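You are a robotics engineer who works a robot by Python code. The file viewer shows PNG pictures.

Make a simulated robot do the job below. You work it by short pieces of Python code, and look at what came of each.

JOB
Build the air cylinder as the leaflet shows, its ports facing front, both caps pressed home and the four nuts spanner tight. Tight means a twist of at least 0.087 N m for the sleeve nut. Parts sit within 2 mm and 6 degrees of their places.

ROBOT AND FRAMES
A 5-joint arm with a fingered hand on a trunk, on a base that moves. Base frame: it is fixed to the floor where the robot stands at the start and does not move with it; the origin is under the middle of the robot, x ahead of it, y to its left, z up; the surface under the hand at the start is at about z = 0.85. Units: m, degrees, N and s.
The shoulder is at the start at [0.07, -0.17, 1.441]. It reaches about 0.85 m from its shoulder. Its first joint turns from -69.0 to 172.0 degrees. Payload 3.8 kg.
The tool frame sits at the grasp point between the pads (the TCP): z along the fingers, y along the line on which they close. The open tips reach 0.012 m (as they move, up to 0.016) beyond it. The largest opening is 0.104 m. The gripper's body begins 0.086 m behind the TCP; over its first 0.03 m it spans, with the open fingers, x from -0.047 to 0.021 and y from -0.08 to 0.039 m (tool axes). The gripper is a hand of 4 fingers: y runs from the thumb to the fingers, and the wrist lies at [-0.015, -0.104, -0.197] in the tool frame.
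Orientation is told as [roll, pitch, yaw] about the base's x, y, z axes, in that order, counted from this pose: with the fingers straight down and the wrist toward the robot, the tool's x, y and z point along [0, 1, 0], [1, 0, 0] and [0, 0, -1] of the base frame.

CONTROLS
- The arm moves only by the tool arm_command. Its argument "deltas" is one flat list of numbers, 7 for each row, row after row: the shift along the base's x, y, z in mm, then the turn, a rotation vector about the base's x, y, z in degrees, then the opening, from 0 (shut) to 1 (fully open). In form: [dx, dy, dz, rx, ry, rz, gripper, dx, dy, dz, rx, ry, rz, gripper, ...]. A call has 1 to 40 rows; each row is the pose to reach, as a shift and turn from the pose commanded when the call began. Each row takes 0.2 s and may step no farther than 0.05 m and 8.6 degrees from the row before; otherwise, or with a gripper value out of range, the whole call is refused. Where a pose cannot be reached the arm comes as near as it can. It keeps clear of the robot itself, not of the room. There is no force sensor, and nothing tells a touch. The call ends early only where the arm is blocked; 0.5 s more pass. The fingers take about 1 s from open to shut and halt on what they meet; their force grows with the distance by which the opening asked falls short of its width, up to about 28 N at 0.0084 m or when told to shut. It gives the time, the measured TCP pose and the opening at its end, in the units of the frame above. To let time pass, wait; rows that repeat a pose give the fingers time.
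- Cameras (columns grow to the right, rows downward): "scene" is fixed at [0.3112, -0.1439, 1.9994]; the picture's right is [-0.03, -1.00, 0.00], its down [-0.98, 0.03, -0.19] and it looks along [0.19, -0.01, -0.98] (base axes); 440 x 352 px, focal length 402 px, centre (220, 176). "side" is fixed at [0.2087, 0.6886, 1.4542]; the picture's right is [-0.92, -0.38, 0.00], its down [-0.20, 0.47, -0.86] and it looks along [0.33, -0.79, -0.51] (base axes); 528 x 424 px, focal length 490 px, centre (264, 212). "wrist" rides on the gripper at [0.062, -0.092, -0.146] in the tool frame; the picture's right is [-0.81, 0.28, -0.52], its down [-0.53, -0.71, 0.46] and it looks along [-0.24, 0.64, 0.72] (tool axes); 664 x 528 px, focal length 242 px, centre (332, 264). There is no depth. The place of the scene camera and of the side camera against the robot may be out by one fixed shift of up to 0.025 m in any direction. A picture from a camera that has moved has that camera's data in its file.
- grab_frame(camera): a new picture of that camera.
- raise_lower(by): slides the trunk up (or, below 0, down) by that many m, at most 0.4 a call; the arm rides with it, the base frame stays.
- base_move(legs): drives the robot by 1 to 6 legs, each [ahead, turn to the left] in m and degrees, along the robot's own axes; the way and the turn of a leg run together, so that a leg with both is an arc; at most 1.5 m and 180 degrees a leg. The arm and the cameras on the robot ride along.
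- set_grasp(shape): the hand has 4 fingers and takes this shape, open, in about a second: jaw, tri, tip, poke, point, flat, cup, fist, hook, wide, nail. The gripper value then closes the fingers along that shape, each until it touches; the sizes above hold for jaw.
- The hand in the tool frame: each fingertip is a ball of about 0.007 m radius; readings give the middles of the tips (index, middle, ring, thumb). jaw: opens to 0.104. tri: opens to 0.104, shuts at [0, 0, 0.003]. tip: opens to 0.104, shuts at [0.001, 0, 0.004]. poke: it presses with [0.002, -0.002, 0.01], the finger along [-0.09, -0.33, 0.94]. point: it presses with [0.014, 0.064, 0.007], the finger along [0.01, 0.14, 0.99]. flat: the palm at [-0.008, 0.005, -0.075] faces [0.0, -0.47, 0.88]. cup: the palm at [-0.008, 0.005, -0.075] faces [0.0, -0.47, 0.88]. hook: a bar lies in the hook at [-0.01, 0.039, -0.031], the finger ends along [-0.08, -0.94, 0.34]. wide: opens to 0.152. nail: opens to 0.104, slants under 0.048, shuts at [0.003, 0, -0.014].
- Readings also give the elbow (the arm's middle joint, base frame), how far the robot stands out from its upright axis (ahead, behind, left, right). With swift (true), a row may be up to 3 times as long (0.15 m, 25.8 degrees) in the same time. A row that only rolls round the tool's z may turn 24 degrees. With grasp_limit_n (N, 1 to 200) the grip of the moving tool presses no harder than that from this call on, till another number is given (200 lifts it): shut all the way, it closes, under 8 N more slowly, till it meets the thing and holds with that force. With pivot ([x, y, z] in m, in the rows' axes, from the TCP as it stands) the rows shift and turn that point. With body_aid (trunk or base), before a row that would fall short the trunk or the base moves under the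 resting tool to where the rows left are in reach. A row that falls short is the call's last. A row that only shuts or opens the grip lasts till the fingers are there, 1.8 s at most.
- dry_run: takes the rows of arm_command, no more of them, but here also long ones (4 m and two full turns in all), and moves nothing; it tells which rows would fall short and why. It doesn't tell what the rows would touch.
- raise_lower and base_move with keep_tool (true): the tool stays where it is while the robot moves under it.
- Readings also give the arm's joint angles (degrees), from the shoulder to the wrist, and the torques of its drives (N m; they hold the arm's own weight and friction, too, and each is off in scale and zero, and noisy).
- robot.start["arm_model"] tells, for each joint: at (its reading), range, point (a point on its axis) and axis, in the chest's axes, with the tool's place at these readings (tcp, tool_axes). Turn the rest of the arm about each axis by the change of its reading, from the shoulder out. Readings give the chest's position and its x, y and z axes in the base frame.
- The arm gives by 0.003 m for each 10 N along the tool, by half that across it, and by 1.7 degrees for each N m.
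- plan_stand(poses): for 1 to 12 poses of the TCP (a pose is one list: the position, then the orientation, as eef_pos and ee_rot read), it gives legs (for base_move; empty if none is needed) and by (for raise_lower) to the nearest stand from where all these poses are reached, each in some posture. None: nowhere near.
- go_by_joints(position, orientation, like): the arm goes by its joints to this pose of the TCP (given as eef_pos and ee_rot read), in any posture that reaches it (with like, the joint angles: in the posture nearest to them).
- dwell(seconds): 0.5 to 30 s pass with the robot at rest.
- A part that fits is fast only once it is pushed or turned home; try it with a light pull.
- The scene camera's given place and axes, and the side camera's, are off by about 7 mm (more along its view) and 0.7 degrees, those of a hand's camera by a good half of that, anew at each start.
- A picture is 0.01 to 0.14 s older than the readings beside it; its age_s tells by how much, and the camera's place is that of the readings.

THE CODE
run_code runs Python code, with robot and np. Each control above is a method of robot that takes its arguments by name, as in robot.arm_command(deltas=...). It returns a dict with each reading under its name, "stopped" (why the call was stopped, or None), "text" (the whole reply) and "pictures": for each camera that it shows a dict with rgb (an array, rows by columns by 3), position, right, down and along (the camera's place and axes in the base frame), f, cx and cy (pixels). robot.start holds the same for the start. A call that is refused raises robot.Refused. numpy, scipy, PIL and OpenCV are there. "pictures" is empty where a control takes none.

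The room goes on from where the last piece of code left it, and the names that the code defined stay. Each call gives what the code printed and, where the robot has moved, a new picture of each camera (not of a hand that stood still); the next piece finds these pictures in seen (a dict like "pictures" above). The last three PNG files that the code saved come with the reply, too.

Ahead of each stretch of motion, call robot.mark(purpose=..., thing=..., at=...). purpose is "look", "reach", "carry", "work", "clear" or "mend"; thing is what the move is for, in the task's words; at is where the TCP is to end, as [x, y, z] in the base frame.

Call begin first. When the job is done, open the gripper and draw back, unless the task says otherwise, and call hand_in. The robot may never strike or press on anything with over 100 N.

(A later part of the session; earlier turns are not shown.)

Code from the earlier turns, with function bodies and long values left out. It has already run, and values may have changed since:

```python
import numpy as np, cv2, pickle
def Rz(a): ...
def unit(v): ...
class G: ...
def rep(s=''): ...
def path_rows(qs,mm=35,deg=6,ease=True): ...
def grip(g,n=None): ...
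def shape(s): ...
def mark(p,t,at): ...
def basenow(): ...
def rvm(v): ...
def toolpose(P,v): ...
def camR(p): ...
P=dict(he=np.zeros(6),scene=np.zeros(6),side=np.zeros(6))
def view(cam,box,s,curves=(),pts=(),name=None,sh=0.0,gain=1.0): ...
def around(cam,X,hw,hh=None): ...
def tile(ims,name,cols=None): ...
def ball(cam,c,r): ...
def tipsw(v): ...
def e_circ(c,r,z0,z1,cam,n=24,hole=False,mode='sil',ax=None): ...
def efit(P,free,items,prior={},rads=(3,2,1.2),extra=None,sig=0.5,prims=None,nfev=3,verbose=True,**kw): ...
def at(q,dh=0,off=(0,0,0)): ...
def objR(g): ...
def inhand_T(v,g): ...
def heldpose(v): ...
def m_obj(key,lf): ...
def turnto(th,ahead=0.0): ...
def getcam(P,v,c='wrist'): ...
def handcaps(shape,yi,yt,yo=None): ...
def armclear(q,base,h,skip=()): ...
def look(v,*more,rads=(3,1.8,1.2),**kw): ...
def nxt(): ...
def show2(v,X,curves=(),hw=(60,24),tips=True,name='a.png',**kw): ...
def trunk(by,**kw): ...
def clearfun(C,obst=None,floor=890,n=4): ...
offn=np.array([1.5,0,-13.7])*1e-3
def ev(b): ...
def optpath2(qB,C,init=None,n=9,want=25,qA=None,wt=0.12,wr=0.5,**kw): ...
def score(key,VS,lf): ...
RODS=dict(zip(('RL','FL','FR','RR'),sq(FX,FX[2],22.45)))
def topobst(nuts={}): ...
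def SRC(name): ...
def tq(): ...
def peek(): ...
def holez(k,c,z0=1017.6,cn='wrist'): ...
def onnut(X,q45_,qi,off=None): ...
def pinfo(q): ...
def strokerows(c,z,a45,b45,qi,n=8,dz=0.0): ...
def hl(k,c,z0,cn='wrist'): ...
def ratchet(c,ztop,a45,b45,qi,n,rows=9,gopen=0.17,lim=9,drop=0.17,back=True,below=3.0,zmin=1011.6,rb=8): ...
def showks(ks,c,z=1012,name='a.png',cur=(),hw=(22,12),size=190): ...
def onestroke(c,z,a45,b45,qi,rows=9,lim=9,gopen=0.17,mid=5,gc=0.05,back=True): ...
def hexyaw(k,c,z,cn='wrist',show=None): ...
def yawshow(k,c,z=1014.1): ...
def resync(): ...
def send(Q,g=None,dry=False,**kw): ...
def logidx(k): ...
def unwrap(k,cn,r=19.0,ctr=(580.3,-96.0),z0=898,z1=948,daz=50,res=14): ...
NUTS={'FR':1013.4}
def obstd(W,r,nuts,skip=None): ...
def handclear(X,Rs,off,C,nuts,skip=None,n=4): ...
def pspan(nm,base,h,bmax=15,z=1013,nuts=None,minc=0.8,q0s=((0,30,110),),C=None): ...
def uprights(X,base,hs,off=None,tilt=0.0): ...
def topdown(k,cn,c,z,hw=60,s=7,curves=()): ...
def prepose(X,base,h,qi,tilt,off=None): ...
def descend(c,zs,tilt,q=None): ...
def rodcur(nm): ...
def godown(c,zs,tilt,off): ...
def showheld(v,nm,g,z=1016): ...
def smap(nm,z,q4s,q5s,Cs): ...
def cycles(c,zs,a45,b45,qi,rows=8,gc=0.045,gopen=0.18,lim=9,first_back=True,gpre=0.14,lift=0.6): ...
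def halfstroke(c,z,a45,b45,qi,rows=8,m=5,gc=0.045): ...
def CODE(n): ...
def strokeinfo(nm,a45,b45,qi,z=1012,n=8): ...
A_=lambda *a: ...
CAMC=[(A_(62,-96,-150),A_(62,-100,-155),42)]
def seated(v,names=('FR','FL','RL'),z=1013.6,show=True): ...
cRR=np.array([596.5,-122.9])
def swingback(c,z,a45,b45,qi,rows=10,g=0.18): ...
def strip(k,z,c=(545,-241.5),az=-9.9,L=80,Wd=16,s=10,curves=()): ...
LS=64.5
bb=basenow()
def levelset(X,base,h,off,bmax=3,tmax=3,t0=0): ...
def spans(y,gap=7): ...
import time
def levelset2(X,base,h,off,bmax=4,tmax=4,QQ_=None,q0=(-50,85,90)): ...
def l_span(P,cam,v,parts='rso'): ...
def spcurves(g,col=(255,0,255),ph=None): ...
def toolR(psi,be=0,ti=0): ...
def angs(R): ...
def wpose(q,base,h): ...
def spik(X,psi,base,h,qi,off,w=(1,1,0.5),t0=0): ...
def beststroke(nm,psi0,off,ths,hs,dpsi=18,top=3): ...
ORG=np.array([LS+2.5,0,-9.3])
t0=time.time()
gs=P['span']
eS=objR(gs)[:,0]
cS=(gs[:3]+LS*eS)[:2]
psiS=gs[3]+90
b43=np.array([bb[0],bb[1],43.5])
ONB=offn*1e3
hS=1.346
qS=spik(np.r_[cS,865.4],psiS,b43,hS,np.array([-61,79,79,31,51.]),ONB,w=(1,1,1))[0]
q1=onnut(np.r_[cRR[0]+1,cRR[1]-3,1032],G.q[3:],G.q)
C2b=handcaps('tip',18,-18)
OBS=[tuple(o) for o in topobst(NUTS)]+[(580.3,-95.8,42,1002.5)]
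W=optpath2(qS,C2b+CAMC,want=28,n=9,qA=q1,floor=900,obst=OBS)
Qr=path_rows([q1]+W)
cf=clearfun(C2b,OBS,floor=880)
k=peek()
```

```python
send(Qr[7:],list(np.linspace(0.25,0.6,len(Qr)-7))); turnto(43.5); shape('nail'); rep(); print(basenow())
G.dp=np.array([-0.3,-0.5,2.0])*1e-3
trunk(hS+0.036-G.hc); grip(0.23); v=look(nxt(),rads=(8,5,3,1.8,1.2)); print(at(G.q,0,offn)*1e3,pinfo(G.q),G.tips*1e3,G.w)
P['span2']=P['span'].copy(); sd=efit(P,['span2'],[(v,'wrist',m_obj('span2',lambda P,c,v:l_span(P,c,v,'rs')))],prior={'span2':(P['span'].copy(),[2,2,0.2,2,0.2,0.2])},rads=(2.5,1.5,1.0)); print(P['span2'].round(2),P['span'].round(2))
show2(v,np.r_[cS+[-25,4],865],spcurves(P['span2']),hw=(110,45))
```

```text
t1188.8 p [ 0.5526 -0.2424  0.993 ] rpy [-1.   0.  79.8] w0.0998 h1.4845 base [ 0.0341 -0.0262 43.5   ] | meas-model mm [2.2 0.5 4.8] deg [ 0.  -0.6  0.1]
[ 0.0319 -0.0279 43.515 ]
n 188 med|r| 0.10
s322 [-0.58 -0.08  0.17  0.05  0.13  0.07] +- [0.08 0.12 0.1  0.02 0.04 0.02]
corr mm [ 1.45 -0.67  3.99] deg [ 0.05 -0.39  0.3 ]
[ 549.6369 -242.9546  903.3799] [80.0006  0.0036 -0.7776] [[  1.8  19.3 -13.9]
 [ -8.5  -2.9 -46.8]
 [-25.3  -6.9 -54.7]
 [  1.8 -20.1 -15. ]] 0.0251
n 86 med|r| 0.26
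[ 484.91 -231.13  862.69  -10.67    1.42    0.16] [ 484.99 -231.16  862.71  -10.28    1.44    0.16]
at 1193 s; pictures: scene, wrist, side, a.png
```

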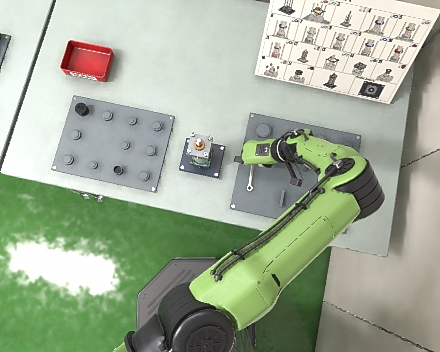

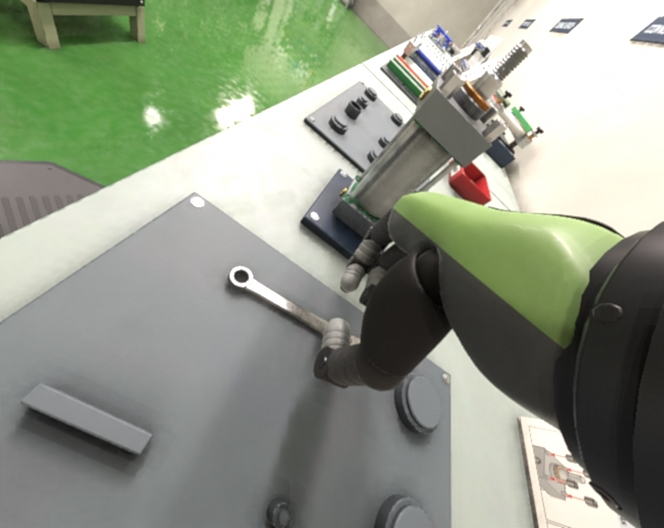

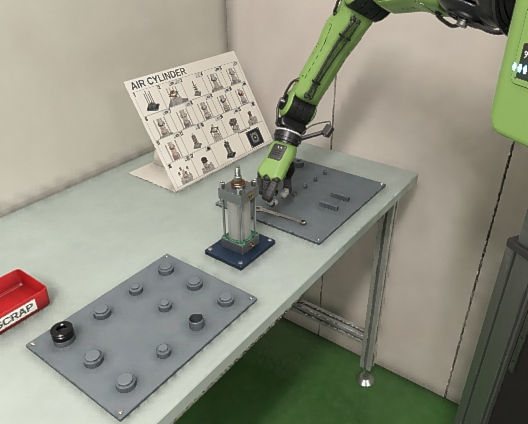

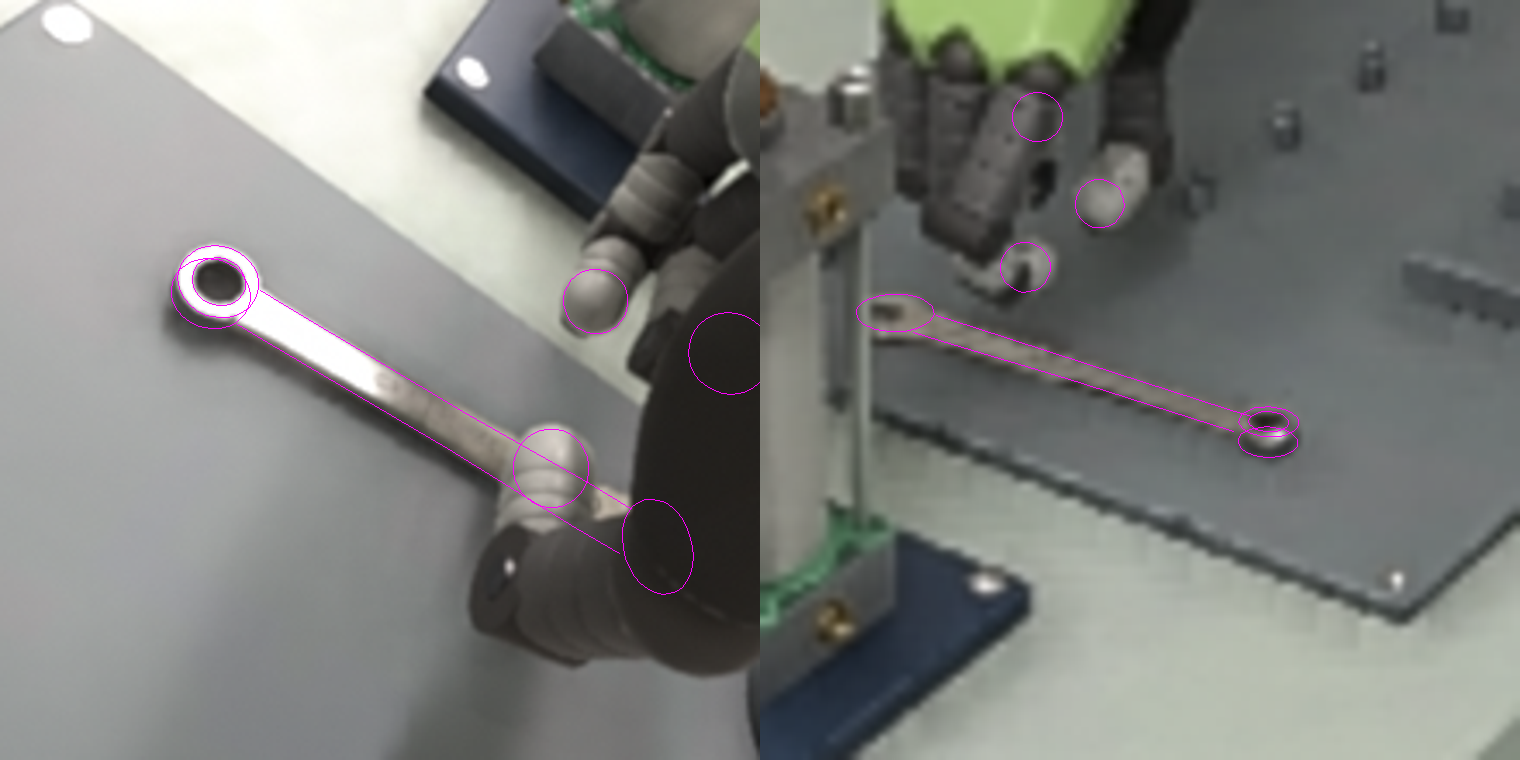

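```python
t_0=tq(); trunk((865.3-at(G.q,0,offn)[2]*1e3)*1e-3); v=look(nxt()); print(at(G.q,0,offn)*1e3,pinfo(G.q),G.tips*1e3,G.w,tq()-t_0)
P['span2']=P['span'].copy(); sd=efit(P,['span2'],[(v,'wrist',m_obj('span2',lambda P,c,v:l_span(P,c,v,'rs')))],prior={'span2':(P['span'].copy(),[2,2,0.2,2,0.2,0.2])},rads=(2.5,1.5,1.0)); print(P['span2'].round(2))
print(inhand_T(v,P['span2'])[0]*1e3)
show2(v,np.r_[cS+[-25,4],865],spcurves(P['span2']),hw=(110,45))
```

```text
n 191 med|r| 0.14
s323 [-1.07  0.14 -0.29  0.07  0.1   0.05] +- [0.07 0.13 0.08 0.02 0.03 0.02]
corr mm [ 1.2  -0.21  4.32] deg [ 0.14 -0.44  0.27]
[ 549.4039 -242.4251  865.6338] [79.9708  0.1009 -0.8083] [[  2.6  19.5 -13.6]
 [ -8.5  -2.9 -46.8]
 [-25.3  -6.9 -54.7]
 [  2.8 -17.9 -15.3]] 0.024 [-0.71 -0.37  0.11  0.51 -0.03 -0.08 -0.03]
n 81 med|r| 0.29
[ 484.86 -231.    862.69  -10.04    1.42    0.15]
[ 67.0871   0.004  -11.6825]
at 1194 s; pictures: scene, wrist, side, a.png
```

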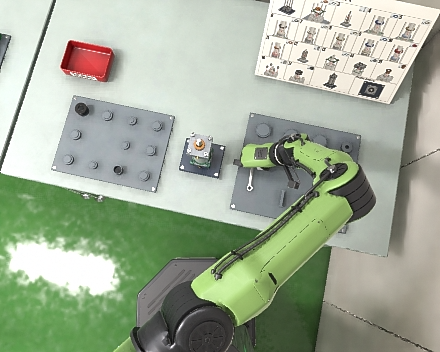

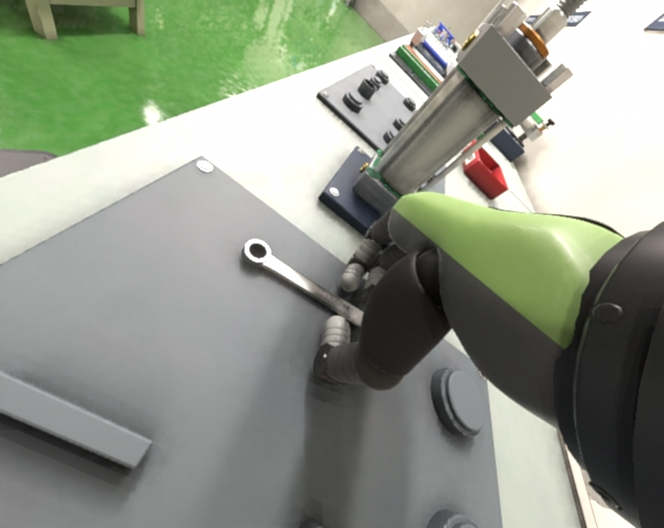

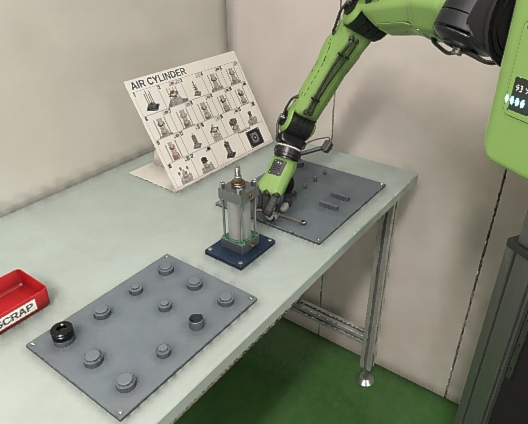

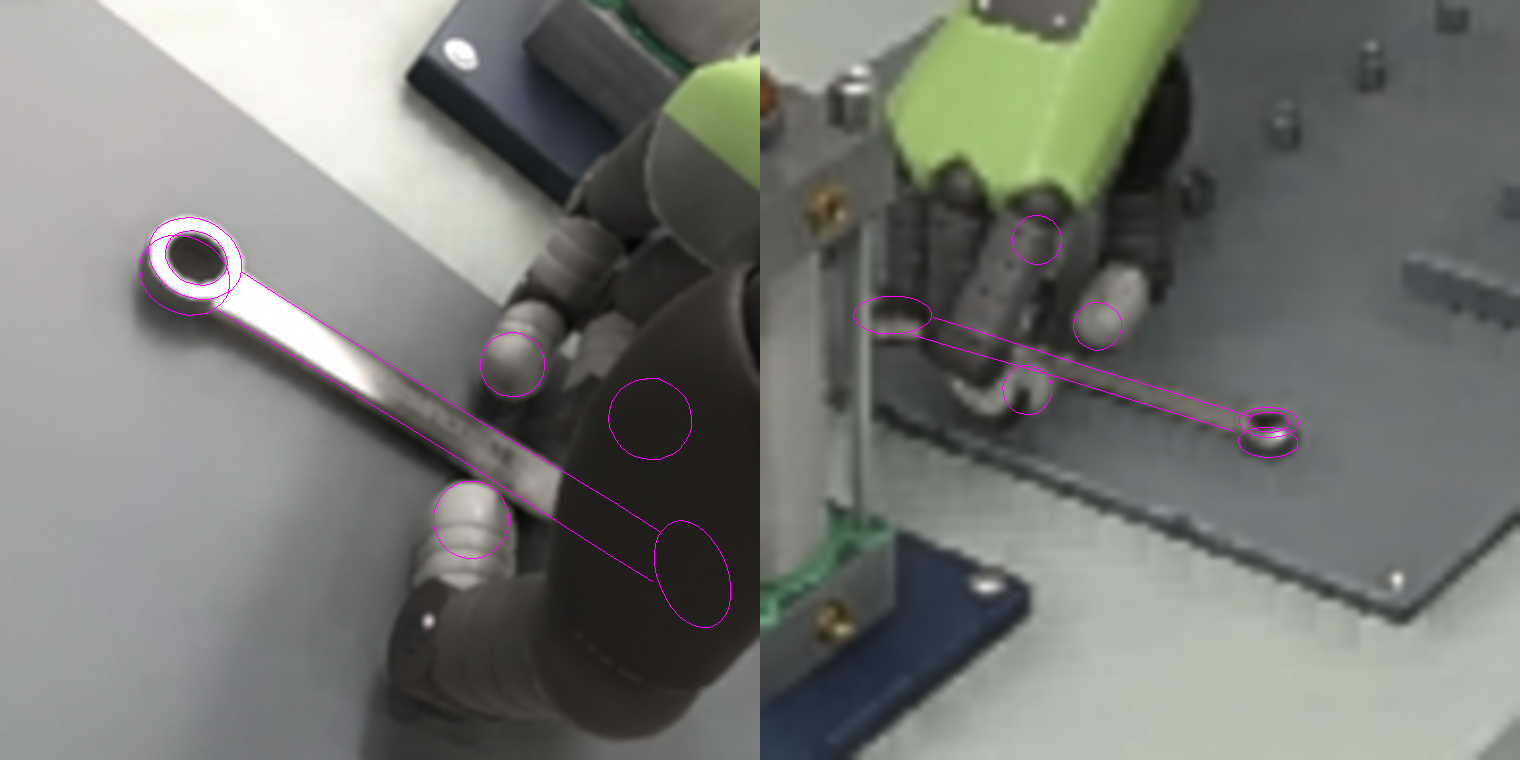

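```python
def fitsp(v,g0,cams=('wrist','side'),sd=(2,2,2,3,4,3),rads=(3,1.8,1.2),parts='rs'):
    P['span2']=np.array(g0,float); it=[(v,c,m_obj('span2',(lambda P,cc,vv:l_span(P,cc,vv,parts)) if c=='wrist' else (lambda P,cc,vv:l_span(P,cc,vv,'rso')))) for c in cams]
    s=efit(P,['span2'],it,prior={'span2':(P['span2'].copy(),list(sd))},rads=rads); g=P['span2'].copy(); ho,hR=inhand_T(v,g)
    ax=hR[:,0]; print('spanner',g.round(2),'+-',s['span2'].round(2)); print('  in hand: ring',(ho*1e3).round(2),'yaw %.1f pitch %.1f roll %.1f'%(np.degrees(np.arctan2(-ax[1],-ax[0])),np.degrees(np.arcsin(ax[2])),np.degrees(np.arcsin(hR[2,1]))),'at pinch',((ho+ax*(0.0025-ho[0])/ax[0])*1e3).round(1)); return g
g=P['span2'].copy()
grip(0.0,5); v=look(nxt()); print(G.tips[[0,3]]*1e3,G.w)
g=fitsp(v,g,cams=('wrist',),sd=(2,2,0.7,3,3,1)); G.ho,G.hR=inhand_T(v,g)
show2(v,np.r_[cS+[-25,4],865],spcurves(g),hw=(110,45))
```

```text
n 197 med|r| 0.13
s324 [-1.17 -0.02 -0.35  0.08  0.15  0.06] +- [0.07 0.13 0.08 0.02 0.03 0.02]
corr mm [ 1.1 -0.6  4.1] deg [ 0.15 -0.37  0.28]
[[  4.8   8.6 -12. ]
 [  3.1 -13.3 -15.3]] 0.0053
n 70 med|r| 0.60
spanner [ 485.49 -231.18  862.11  -12.38   -2.15    1.07] +- [0.11 0.46 0.62 0.72 1.3  0.87]
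  in hand: ring [ 66.45   0.32 -11.24] yaw 2.4 pitch 1.3 roll 2.5 at pinch [ 2.5 -2.3 -9.8]
at 1195 s; pictures: scene, wrist, side, a.png
```

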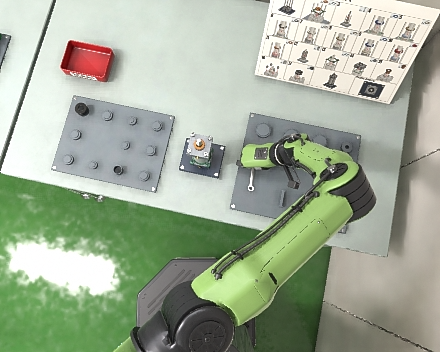

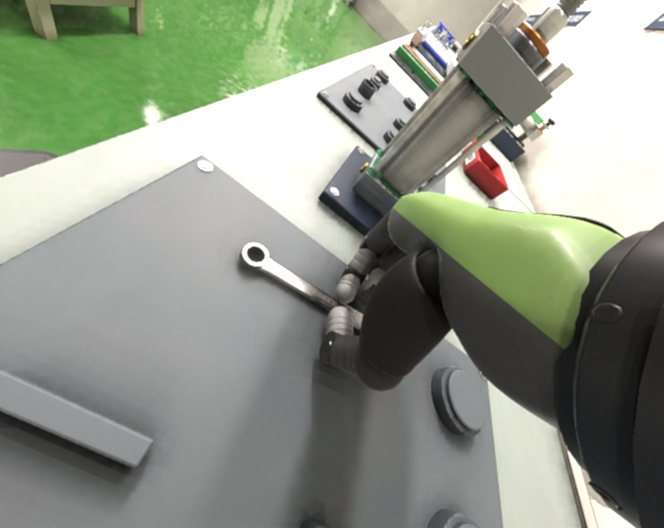

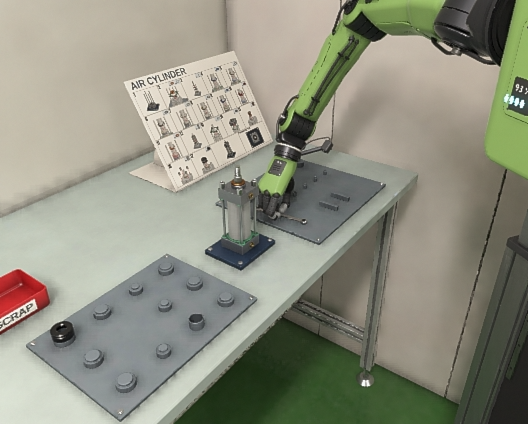

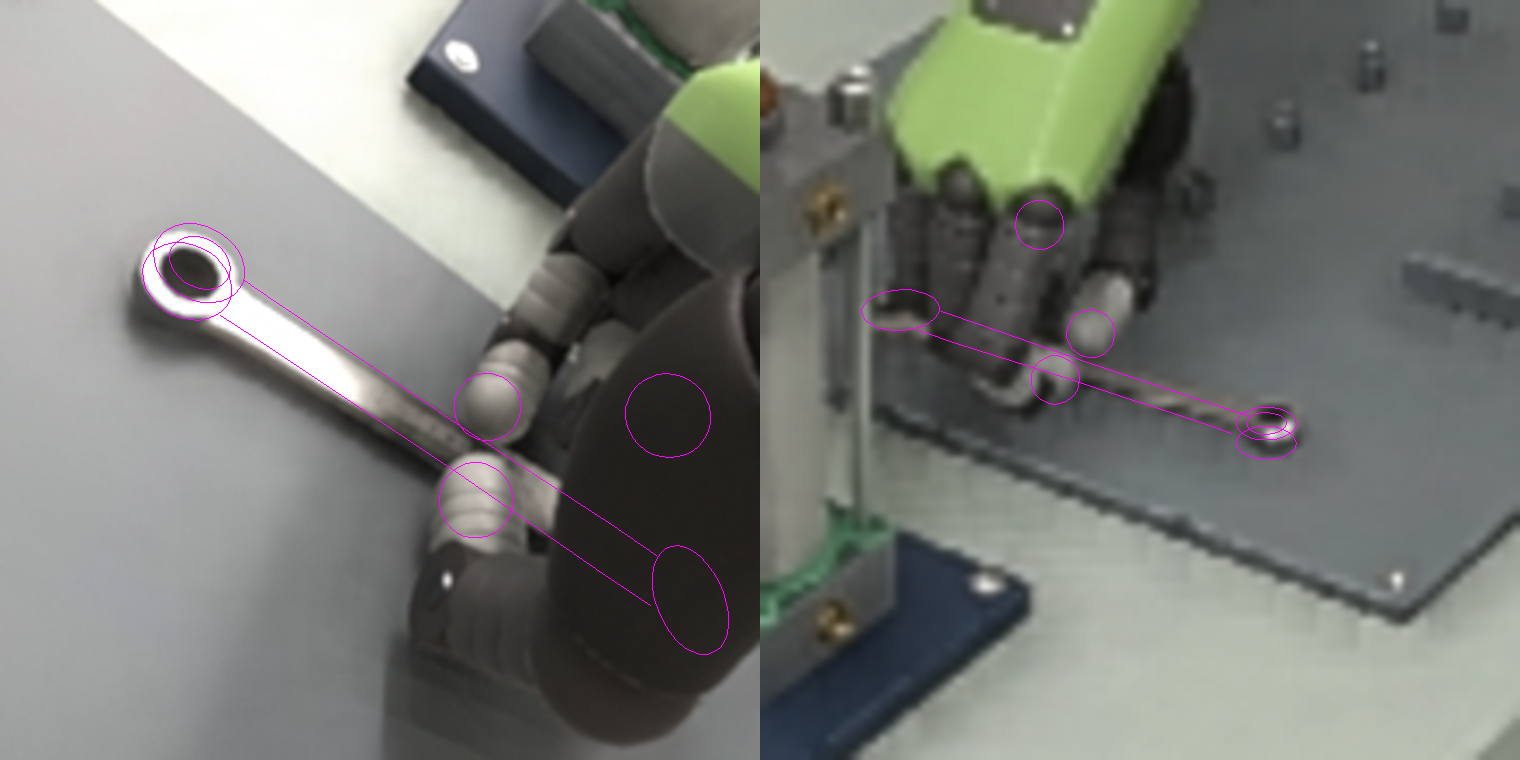

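```python
def spose(c,yaw,pitch,roll):
    Rr=Rz(yaw)@rvm(np.array([0,pitch,0.]))@rvm(np.array([roll,0,0.])); z=Rr[:,2]; ax_=np.cross([0,0,1],z); s=np.linalg.norm(ax_); t=ax_/(s+1e-12)*np.degrees(np.arctan2(s,z[2]))
    Y=rvm(t).T@Rr; return np.r_[c,np.degrees(np.arctan2(Y[1,0],Y[0,0])),t[:2]]
def sypr(g):
    Rr=objR(g); return np.degrees([np.arctan2(Rr[1,0],Rr[0,0]),-np.arcsin(Rr[2,0]),np.arctan2(Rr[2,1],Rr[2,2])])
for r0 in (-25,-12,12,25):
    g=fitsp(v,spose([484.8,-232.5,863.5],-11,1,r0),cams=('wrist','side'),sd=(2,2,2,3,10,5)); print(r0,sypr(g).round(1),score('span2',[(v,'wrist')],lambda P,c,vv:l_span(P,c,vv,'rs')))
cam=getcam(P,v); c0=getcam(P,'s323')
tile([view(c_,(232,228,292,288),10,sh=0.6) for c_ in (c0,cam)]+[view(c_,(305,270,375,340),8.5,sh=0.6) for c_ in (c0,cam)],'a.png',cols=2)
```

```text
n 180 med|r| 0.30
spanner [ 485.74 -232.59  862.69  -11.17  -20.33    5.49] +- [0.1  0.14 0.18 0.2  0.78 0.23]
  in hand: ring [ 65.95  -1.02 -11.81] yaw 1.4 pitch 2.1 roll 21.1 at pinch [ 2.5 -2.6 -9.4]
-25 [-11.4   1.4 -21. ] 0.28277666409068203
n 193 med|r| 0.50
spanner [ 485.82 -232.41  863.02  -11.24   -5.09    1.98] +- [0.11 0.14 0.17 0.2  0.92 0.25]
  in hand: ring [ 65.89  -0.83 -12.14] yaw 1.3 pitch 1.7 roll 5.5 at pinch [  2.5  -2.2 -10.3]
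-12 [-11.3   0.9  -5.4] 0.20941872776366965
n 198 med|r| 0.46
spanner [ 485.11 -231.24  862.3   -13.26   31.46   -5.21] +- [0.08 0.12 0.15 0.17 1.04 0.31]
  in hand: ring [ 66.81   0.2  -11.44] yaw 2.7 pitch 2.8 roll -31.7 at pinch [ 2.5 -2.8 -8.3]
12 [-12.7   2.   31.8] 0.2901087128188688
n 192 med|r| 0.42
spanner [ 485.08 -231.4   862.97  -13.59   35.23   -5.94] +- [0.08 0.12 0.16 0.19 1.23 0.37]
  in hand: ring [ 66.8    0.04 -12.1 ] yaw 2.8 pitch 3.1 roll -35.5 at pinch [ 2.5 -3.1 -8.6]
25 [-12.8   2.3  35.7] 0.2784849174814563
at 1195 s; pictures: a.png
```

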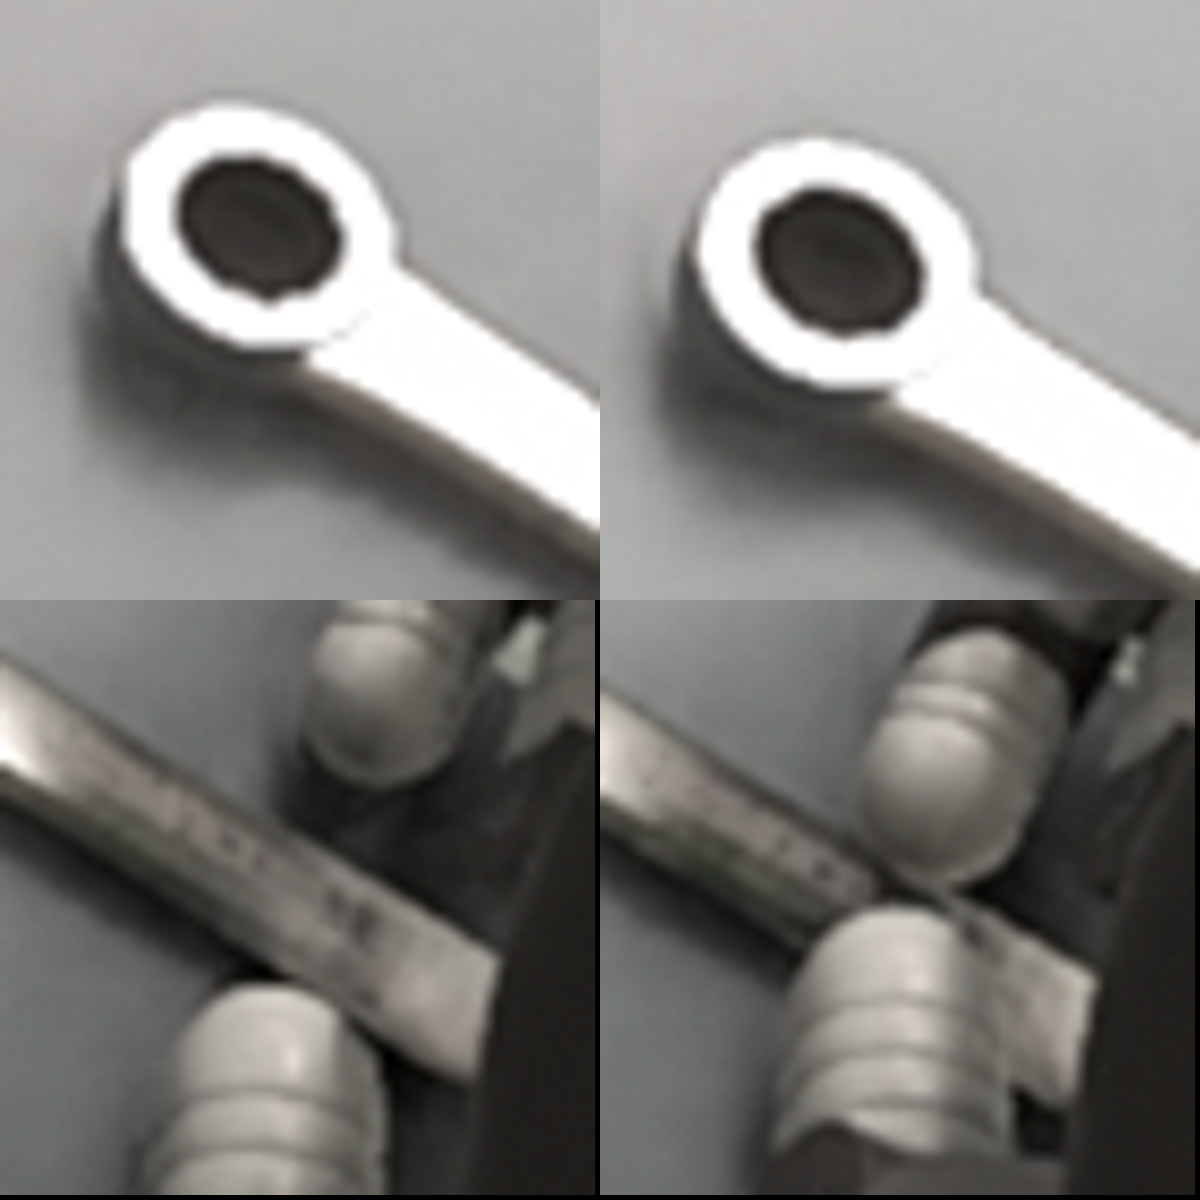

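```python
src='''
def l_span2(P,cam,v):
    """only the ring's top face and the shaft"""
    Ro,Ri,tr=P['d_sp'][:3]; E=e_circ((0,0),Ro-0.1,-tr/2,tr/2-0.15,cam,36,False,'top'); a=np.degrees(np.arctan2(E[2][:,1],E[2][:,0]))
    return [((E[0],E[1],E[2],np.abs(a)>50),None),(e_circ((0,0),Ri,-tr/2,tr/2,cam,28,True,'top'),None)]+l_span(P,cam,v,'s')
def fitsp(v,g0,side=True,sd=(2,2,2,3,3,3),rads=(4,2.5,1.5,1.1),quiet=False):
    P['span2']=np.array(g0,float); it=[(v,'wrist',m_obj('span2',l_span2))]+([(v,'side',m_obj('span2',lambda P,cc,vv:l_span(P,cc,vv,'so')))] if side else [])
    s=efit(P,['span2'],it,prior={'span2':(P['span2'].copy(),list(sd))},rads=rads,verbose=not quiet); g=P['span2'].copy(); ho,hR=inhand_T(v,g); ax=hR[:,0]
    if not quiet:
        print('spanner',g[:3].round(2),'ypr',sypr(g).round(1),'+-',s['span2'].round(2)); print('  in hand: ring',(ho*1e3).round(2),'yaw %.1f pitch %.1f roll %.1f'%(np.degrees(np.arctan2(-ax[1],-ax[0])),np.degrees(np.arcsin(ax[2])),np.degrees(np.arcsin(hR[2,1]))),'at pinch',((ho+ax*(0.0025-ho[0])/ax[0])*1e3).round(1))
    return g
def showsp(v,g,X=None,name='a.png',hw=(62,34),cur=()):
    X=(g[:3]+objR(g)[:,0]*28 if X is None else np.array(X))*1e-3; ims=[]
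    for cu in ((),spcurves(g)+list(cur)):
        for cn,h in zip(('wrist','side'),hw): c=getcam(P,v,cn); ims.append(view(c,around(c,X,h),300/h,sh=0.6,curves=cu))
    tile(ims,name,cols=2)
'''
open('lib64.py','w').write(src); exec(src)
g=fitsp('s323',P['span'],sd=(2,2,0.5,2,1,1))
g=fitsp('s324',spose([484.8,-233.5,862.8],-10.3,0.4,1.4),sd=(2,2,0.7,2,2,1)); G.ho,G.hR=inhand_T('s324',g)
mark('carry','spanner',np.r_[RODS['FR'],1010]*1e-3); trunk(0.030); v=look(nxt()); print(G.tips[[0,3]]*1e3,G.w)
g=fitsp(v,heldpose(v)); showsp(v,g)
```

```text
n 160 med|r| 0.31
spanner [ 484.89 -231.04  862.96] ypr [-10.    0.1   0.3] +- [0.08 0.18 0.23 0.19 0.62 0.23]
  in hand: ring [ 67.04  -0.03 -11.95] yaw -0.1 pitch 0.9 roll -0.2 at pinch [  2.5   0.  -11. ]
n 148 med|r| 0.35
spanner [ 484.58 -234.07  862.39] ypr [-10.7   0.5   2.9] +- [0.08 0.21 0.29 0.21 0.75 0.29]
  in hand: ring [ 66.84  -2.68 -11.52] yaw 0.7 pitch 1.2 roll -2.8 at pinch [  2.5  -3.4 -10.2]
n 181 med|r| 0.10
s325 [ 0.48  0.47  0.69 -0.04  0.07  0.08] +- [0.08 0.13 0.1  0.02 0.04 0.02]
corr mm [ 0.93 -0.27  3.92] deg [ 0.1  -0.36  0.28]
[[  4.9   7.2 -14. ]
 [  3.1 -13.3 -15.3]] 0.004
n 90 med|r| 0.50
spanner [ 484.2  -229.72  888.24] ypr [-14.7  -0.    7.6] +- [0.24 0.28 0.36 0.31 1.63 0.54]
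  in hand: ring [67.96  1.26 -7.55] yaw 4.7 pitch 0.7 roll -7.5 at pinch [ 2.5 -4.2 -6.7]
at 1196 s; pictures: scene, wrist, side, a.png
```

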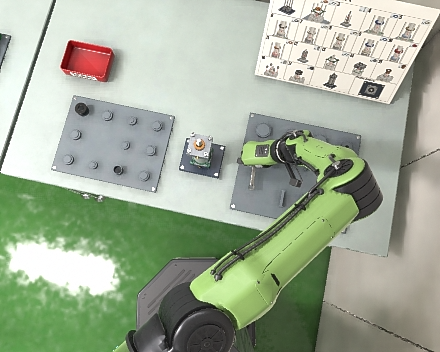

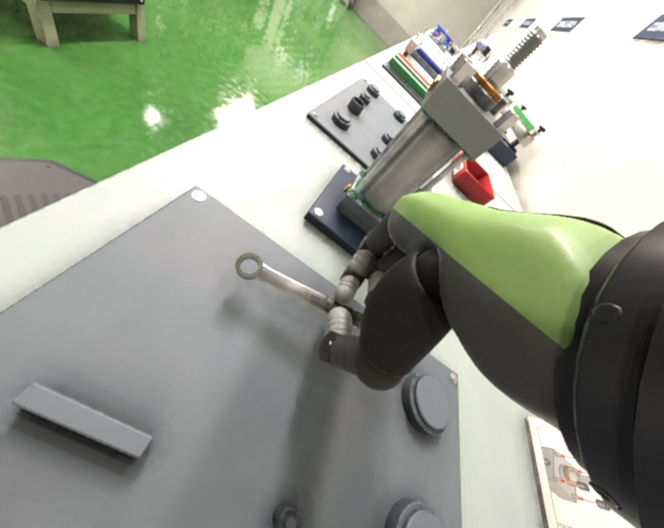

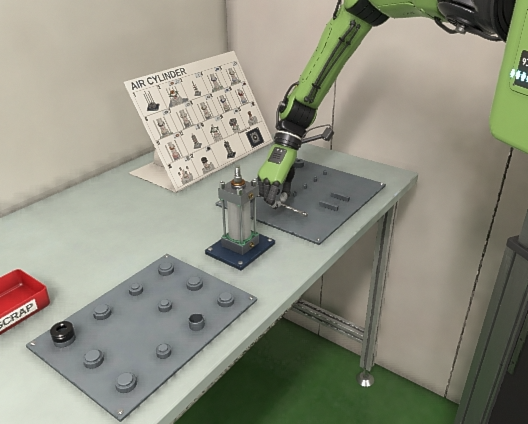

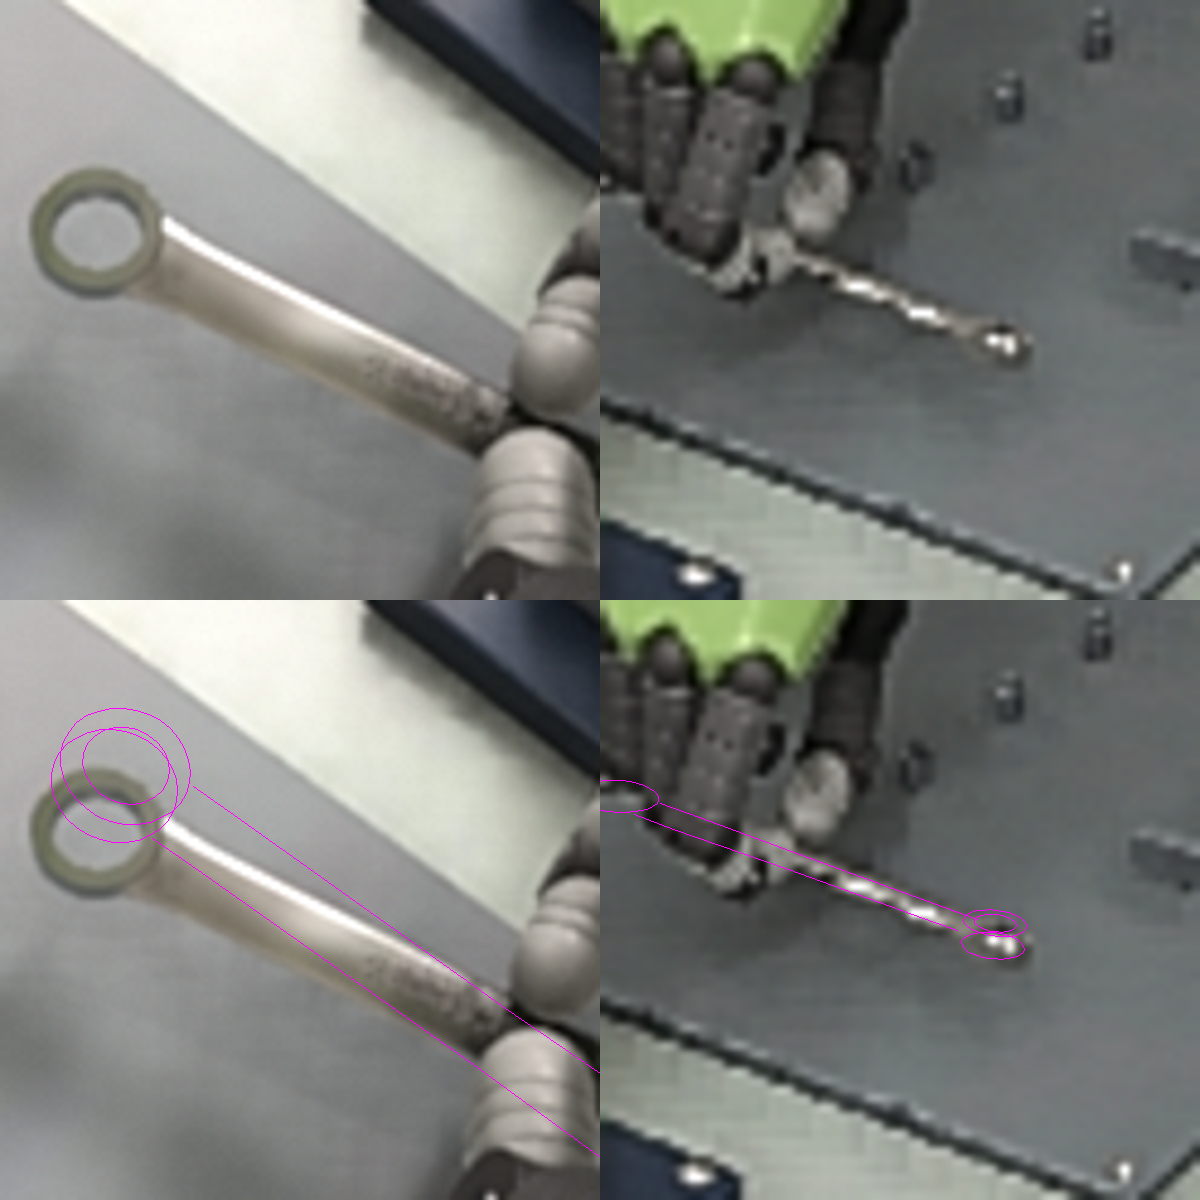

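```python
cam=getcam(P,v); cs=getcam(P,v,'side')
def tri2(c1,u1,c2,u2):
    A=[];b=[]
    for c,u in ((c1,u1),(c2,u2)):
        d=unit(camR(c)@np.array([(u[0]-c['cx'])/c['f'],(u[1]-c['cy'])/c['f'],1.0])); M=np.eye(3)-np.outer(d,d); A.append(M); b.append(M@c['position'])
    return np.linalg.lstsq(np.vstack(A),np.concatenate(b),rcond=None)[0]*1e3
print(cam.keys())
for r0 in (20,35):
    g=fitsp(v,spose([484.5,-238,889],-7,0,r0),sd=(3,3,3,4,8,4))
showsp(v,g)
p,R=toolpose(P,v); tile([view(cam,(310,270,375,335),10,sh=0.6,gain=1.3),view(cs,around(cs,p+R@np.array([0,0,-0.014]),18),18,sh=0.6,gain=1.3)],'b.png')
```

```text
dict_keys(['position', 'M', 'right', 'down', 'along', 'f', 'cx', 'cy', 'rgb', 'kind', 'v'])
n 153 med|r| 0.34
spanner [ 484.45 -236.19  883.46] ypr [-6.9 -4.5 20.8] +- [0.08 0.21 0.29 0.18 1.45 0.35]
  in hand: ring [66.65 -5.07 -2.76] yaw -3.2 pitch -3.8 roll -20.7 at pinch [ 2.5 -1.5 -7. ]
n 151 med|r| 0.34
spanner [ 484.66 -234.61  881.82] ypr [-8.5 -5.3 32.7] +- [0.08 0.19 0.29 0.16 1.46 0.31]
  in hand: ring [66.74 -3.49 -1.12] yaw -1.5 pitch -4.6 roll -32.6 at pinch [ 2.5 -1.8 -6.3]
at 1196 s; pictures: a.png, b.png
```

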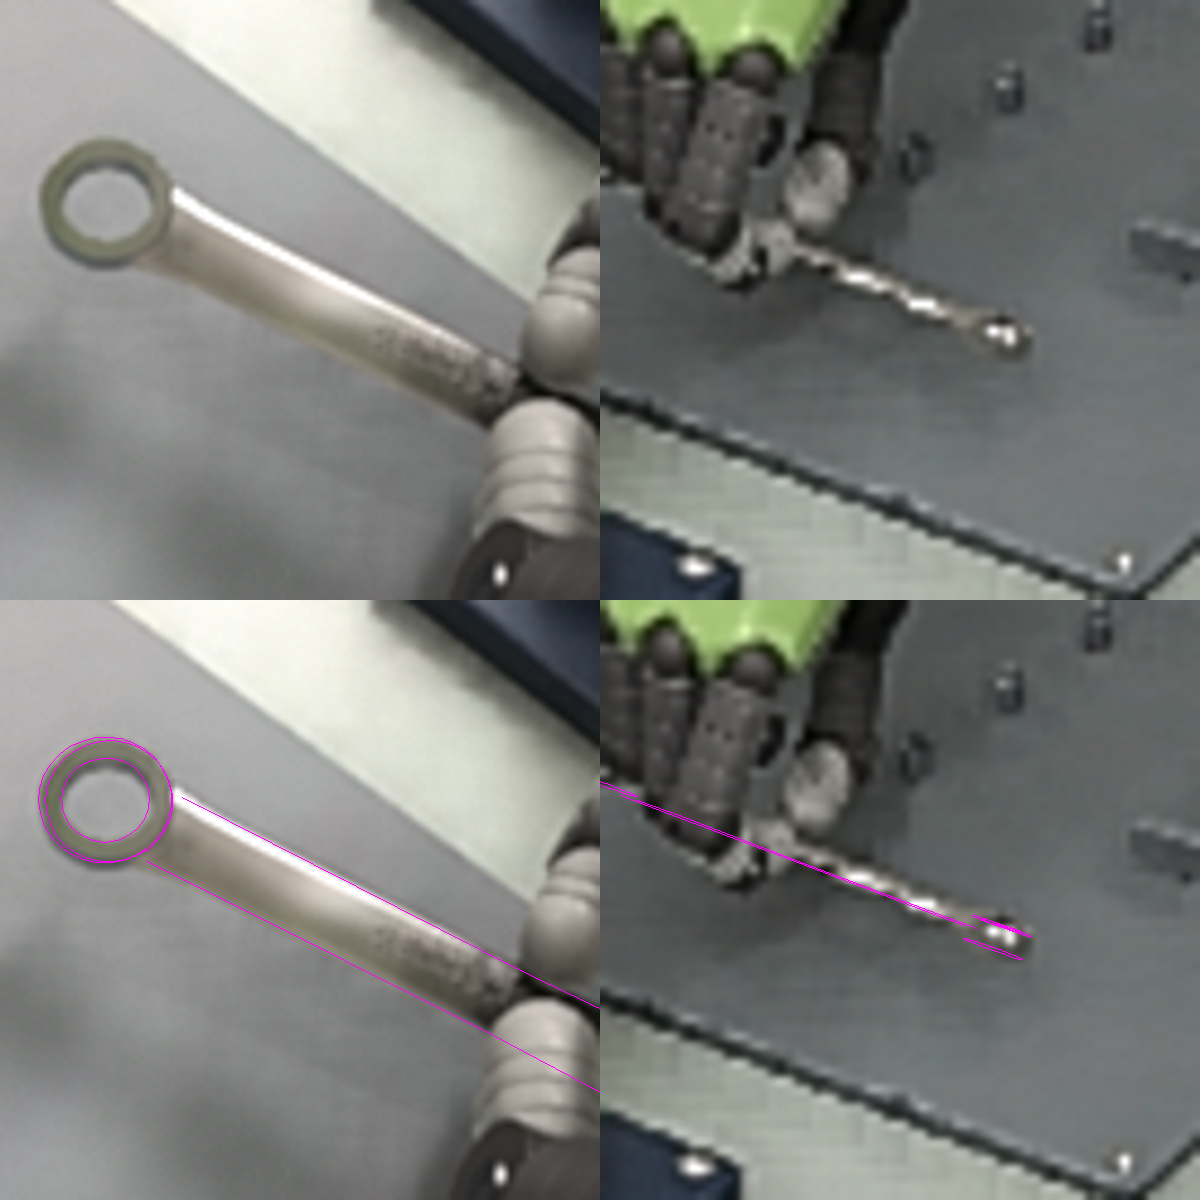

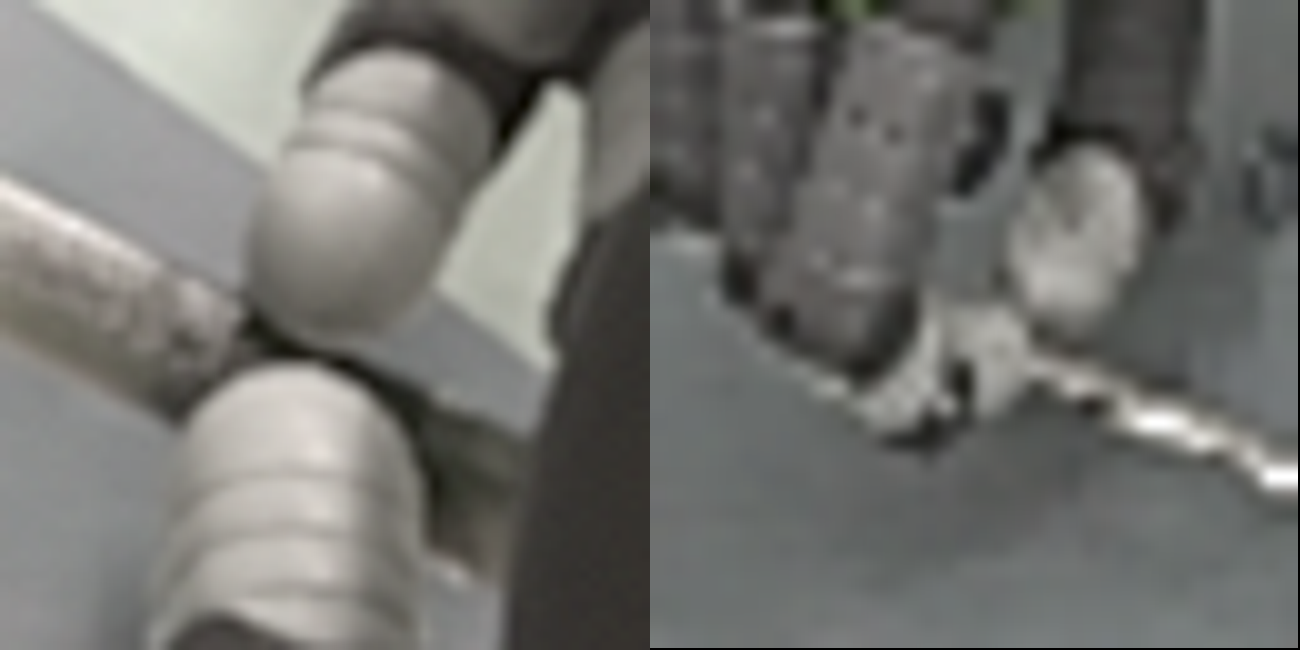

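```python
p,R=toolpose(P,v); T=tipsw(v)*1e3
def along_ray(X,d): c=cam['position']*1e3; return X+unit(X-c)*d
ring=g[:3]; pin=g[:3]+objR(g)[:,0]*64.3; ims=[]
for d in (0,-4.5):
    a,b=along_ray(ring,d),along_ray(pin,d); e=unit(b-a); g2=spose(a,np.degrees(np.arctan2(e[1],e[0])),-np.degrees(np.arcsin(e[2])),30)
    ims.append(view(cs,around(cs,(pin+[-10,0,0])*1e-3,38),10,sh=0.6,gain=1.2,curves=spcurves(g2)+[ball(cs,t*1e-3,.007) for t in T[[0,3]]]))
ims.append(view(cs,around(cs,(pin+[-10,0,0])*1e-3,38),10,sh=0.6,gain=1.2))
c0=getcam(P,'s323','side'); T0=tipsw('s323'); ims.append(view(c0,around(c0,np.r_[cS+[-10,0],862]*1e-3,38),10,sh=0.6,gain=1.2,curves=spcurves(P['span'])+[ball(c0,t,.007) for t in T0[[0,3]]]))
tile(ims,'a.png',cols=2)
```

```text
at 1196 s; pictures: a.png
```

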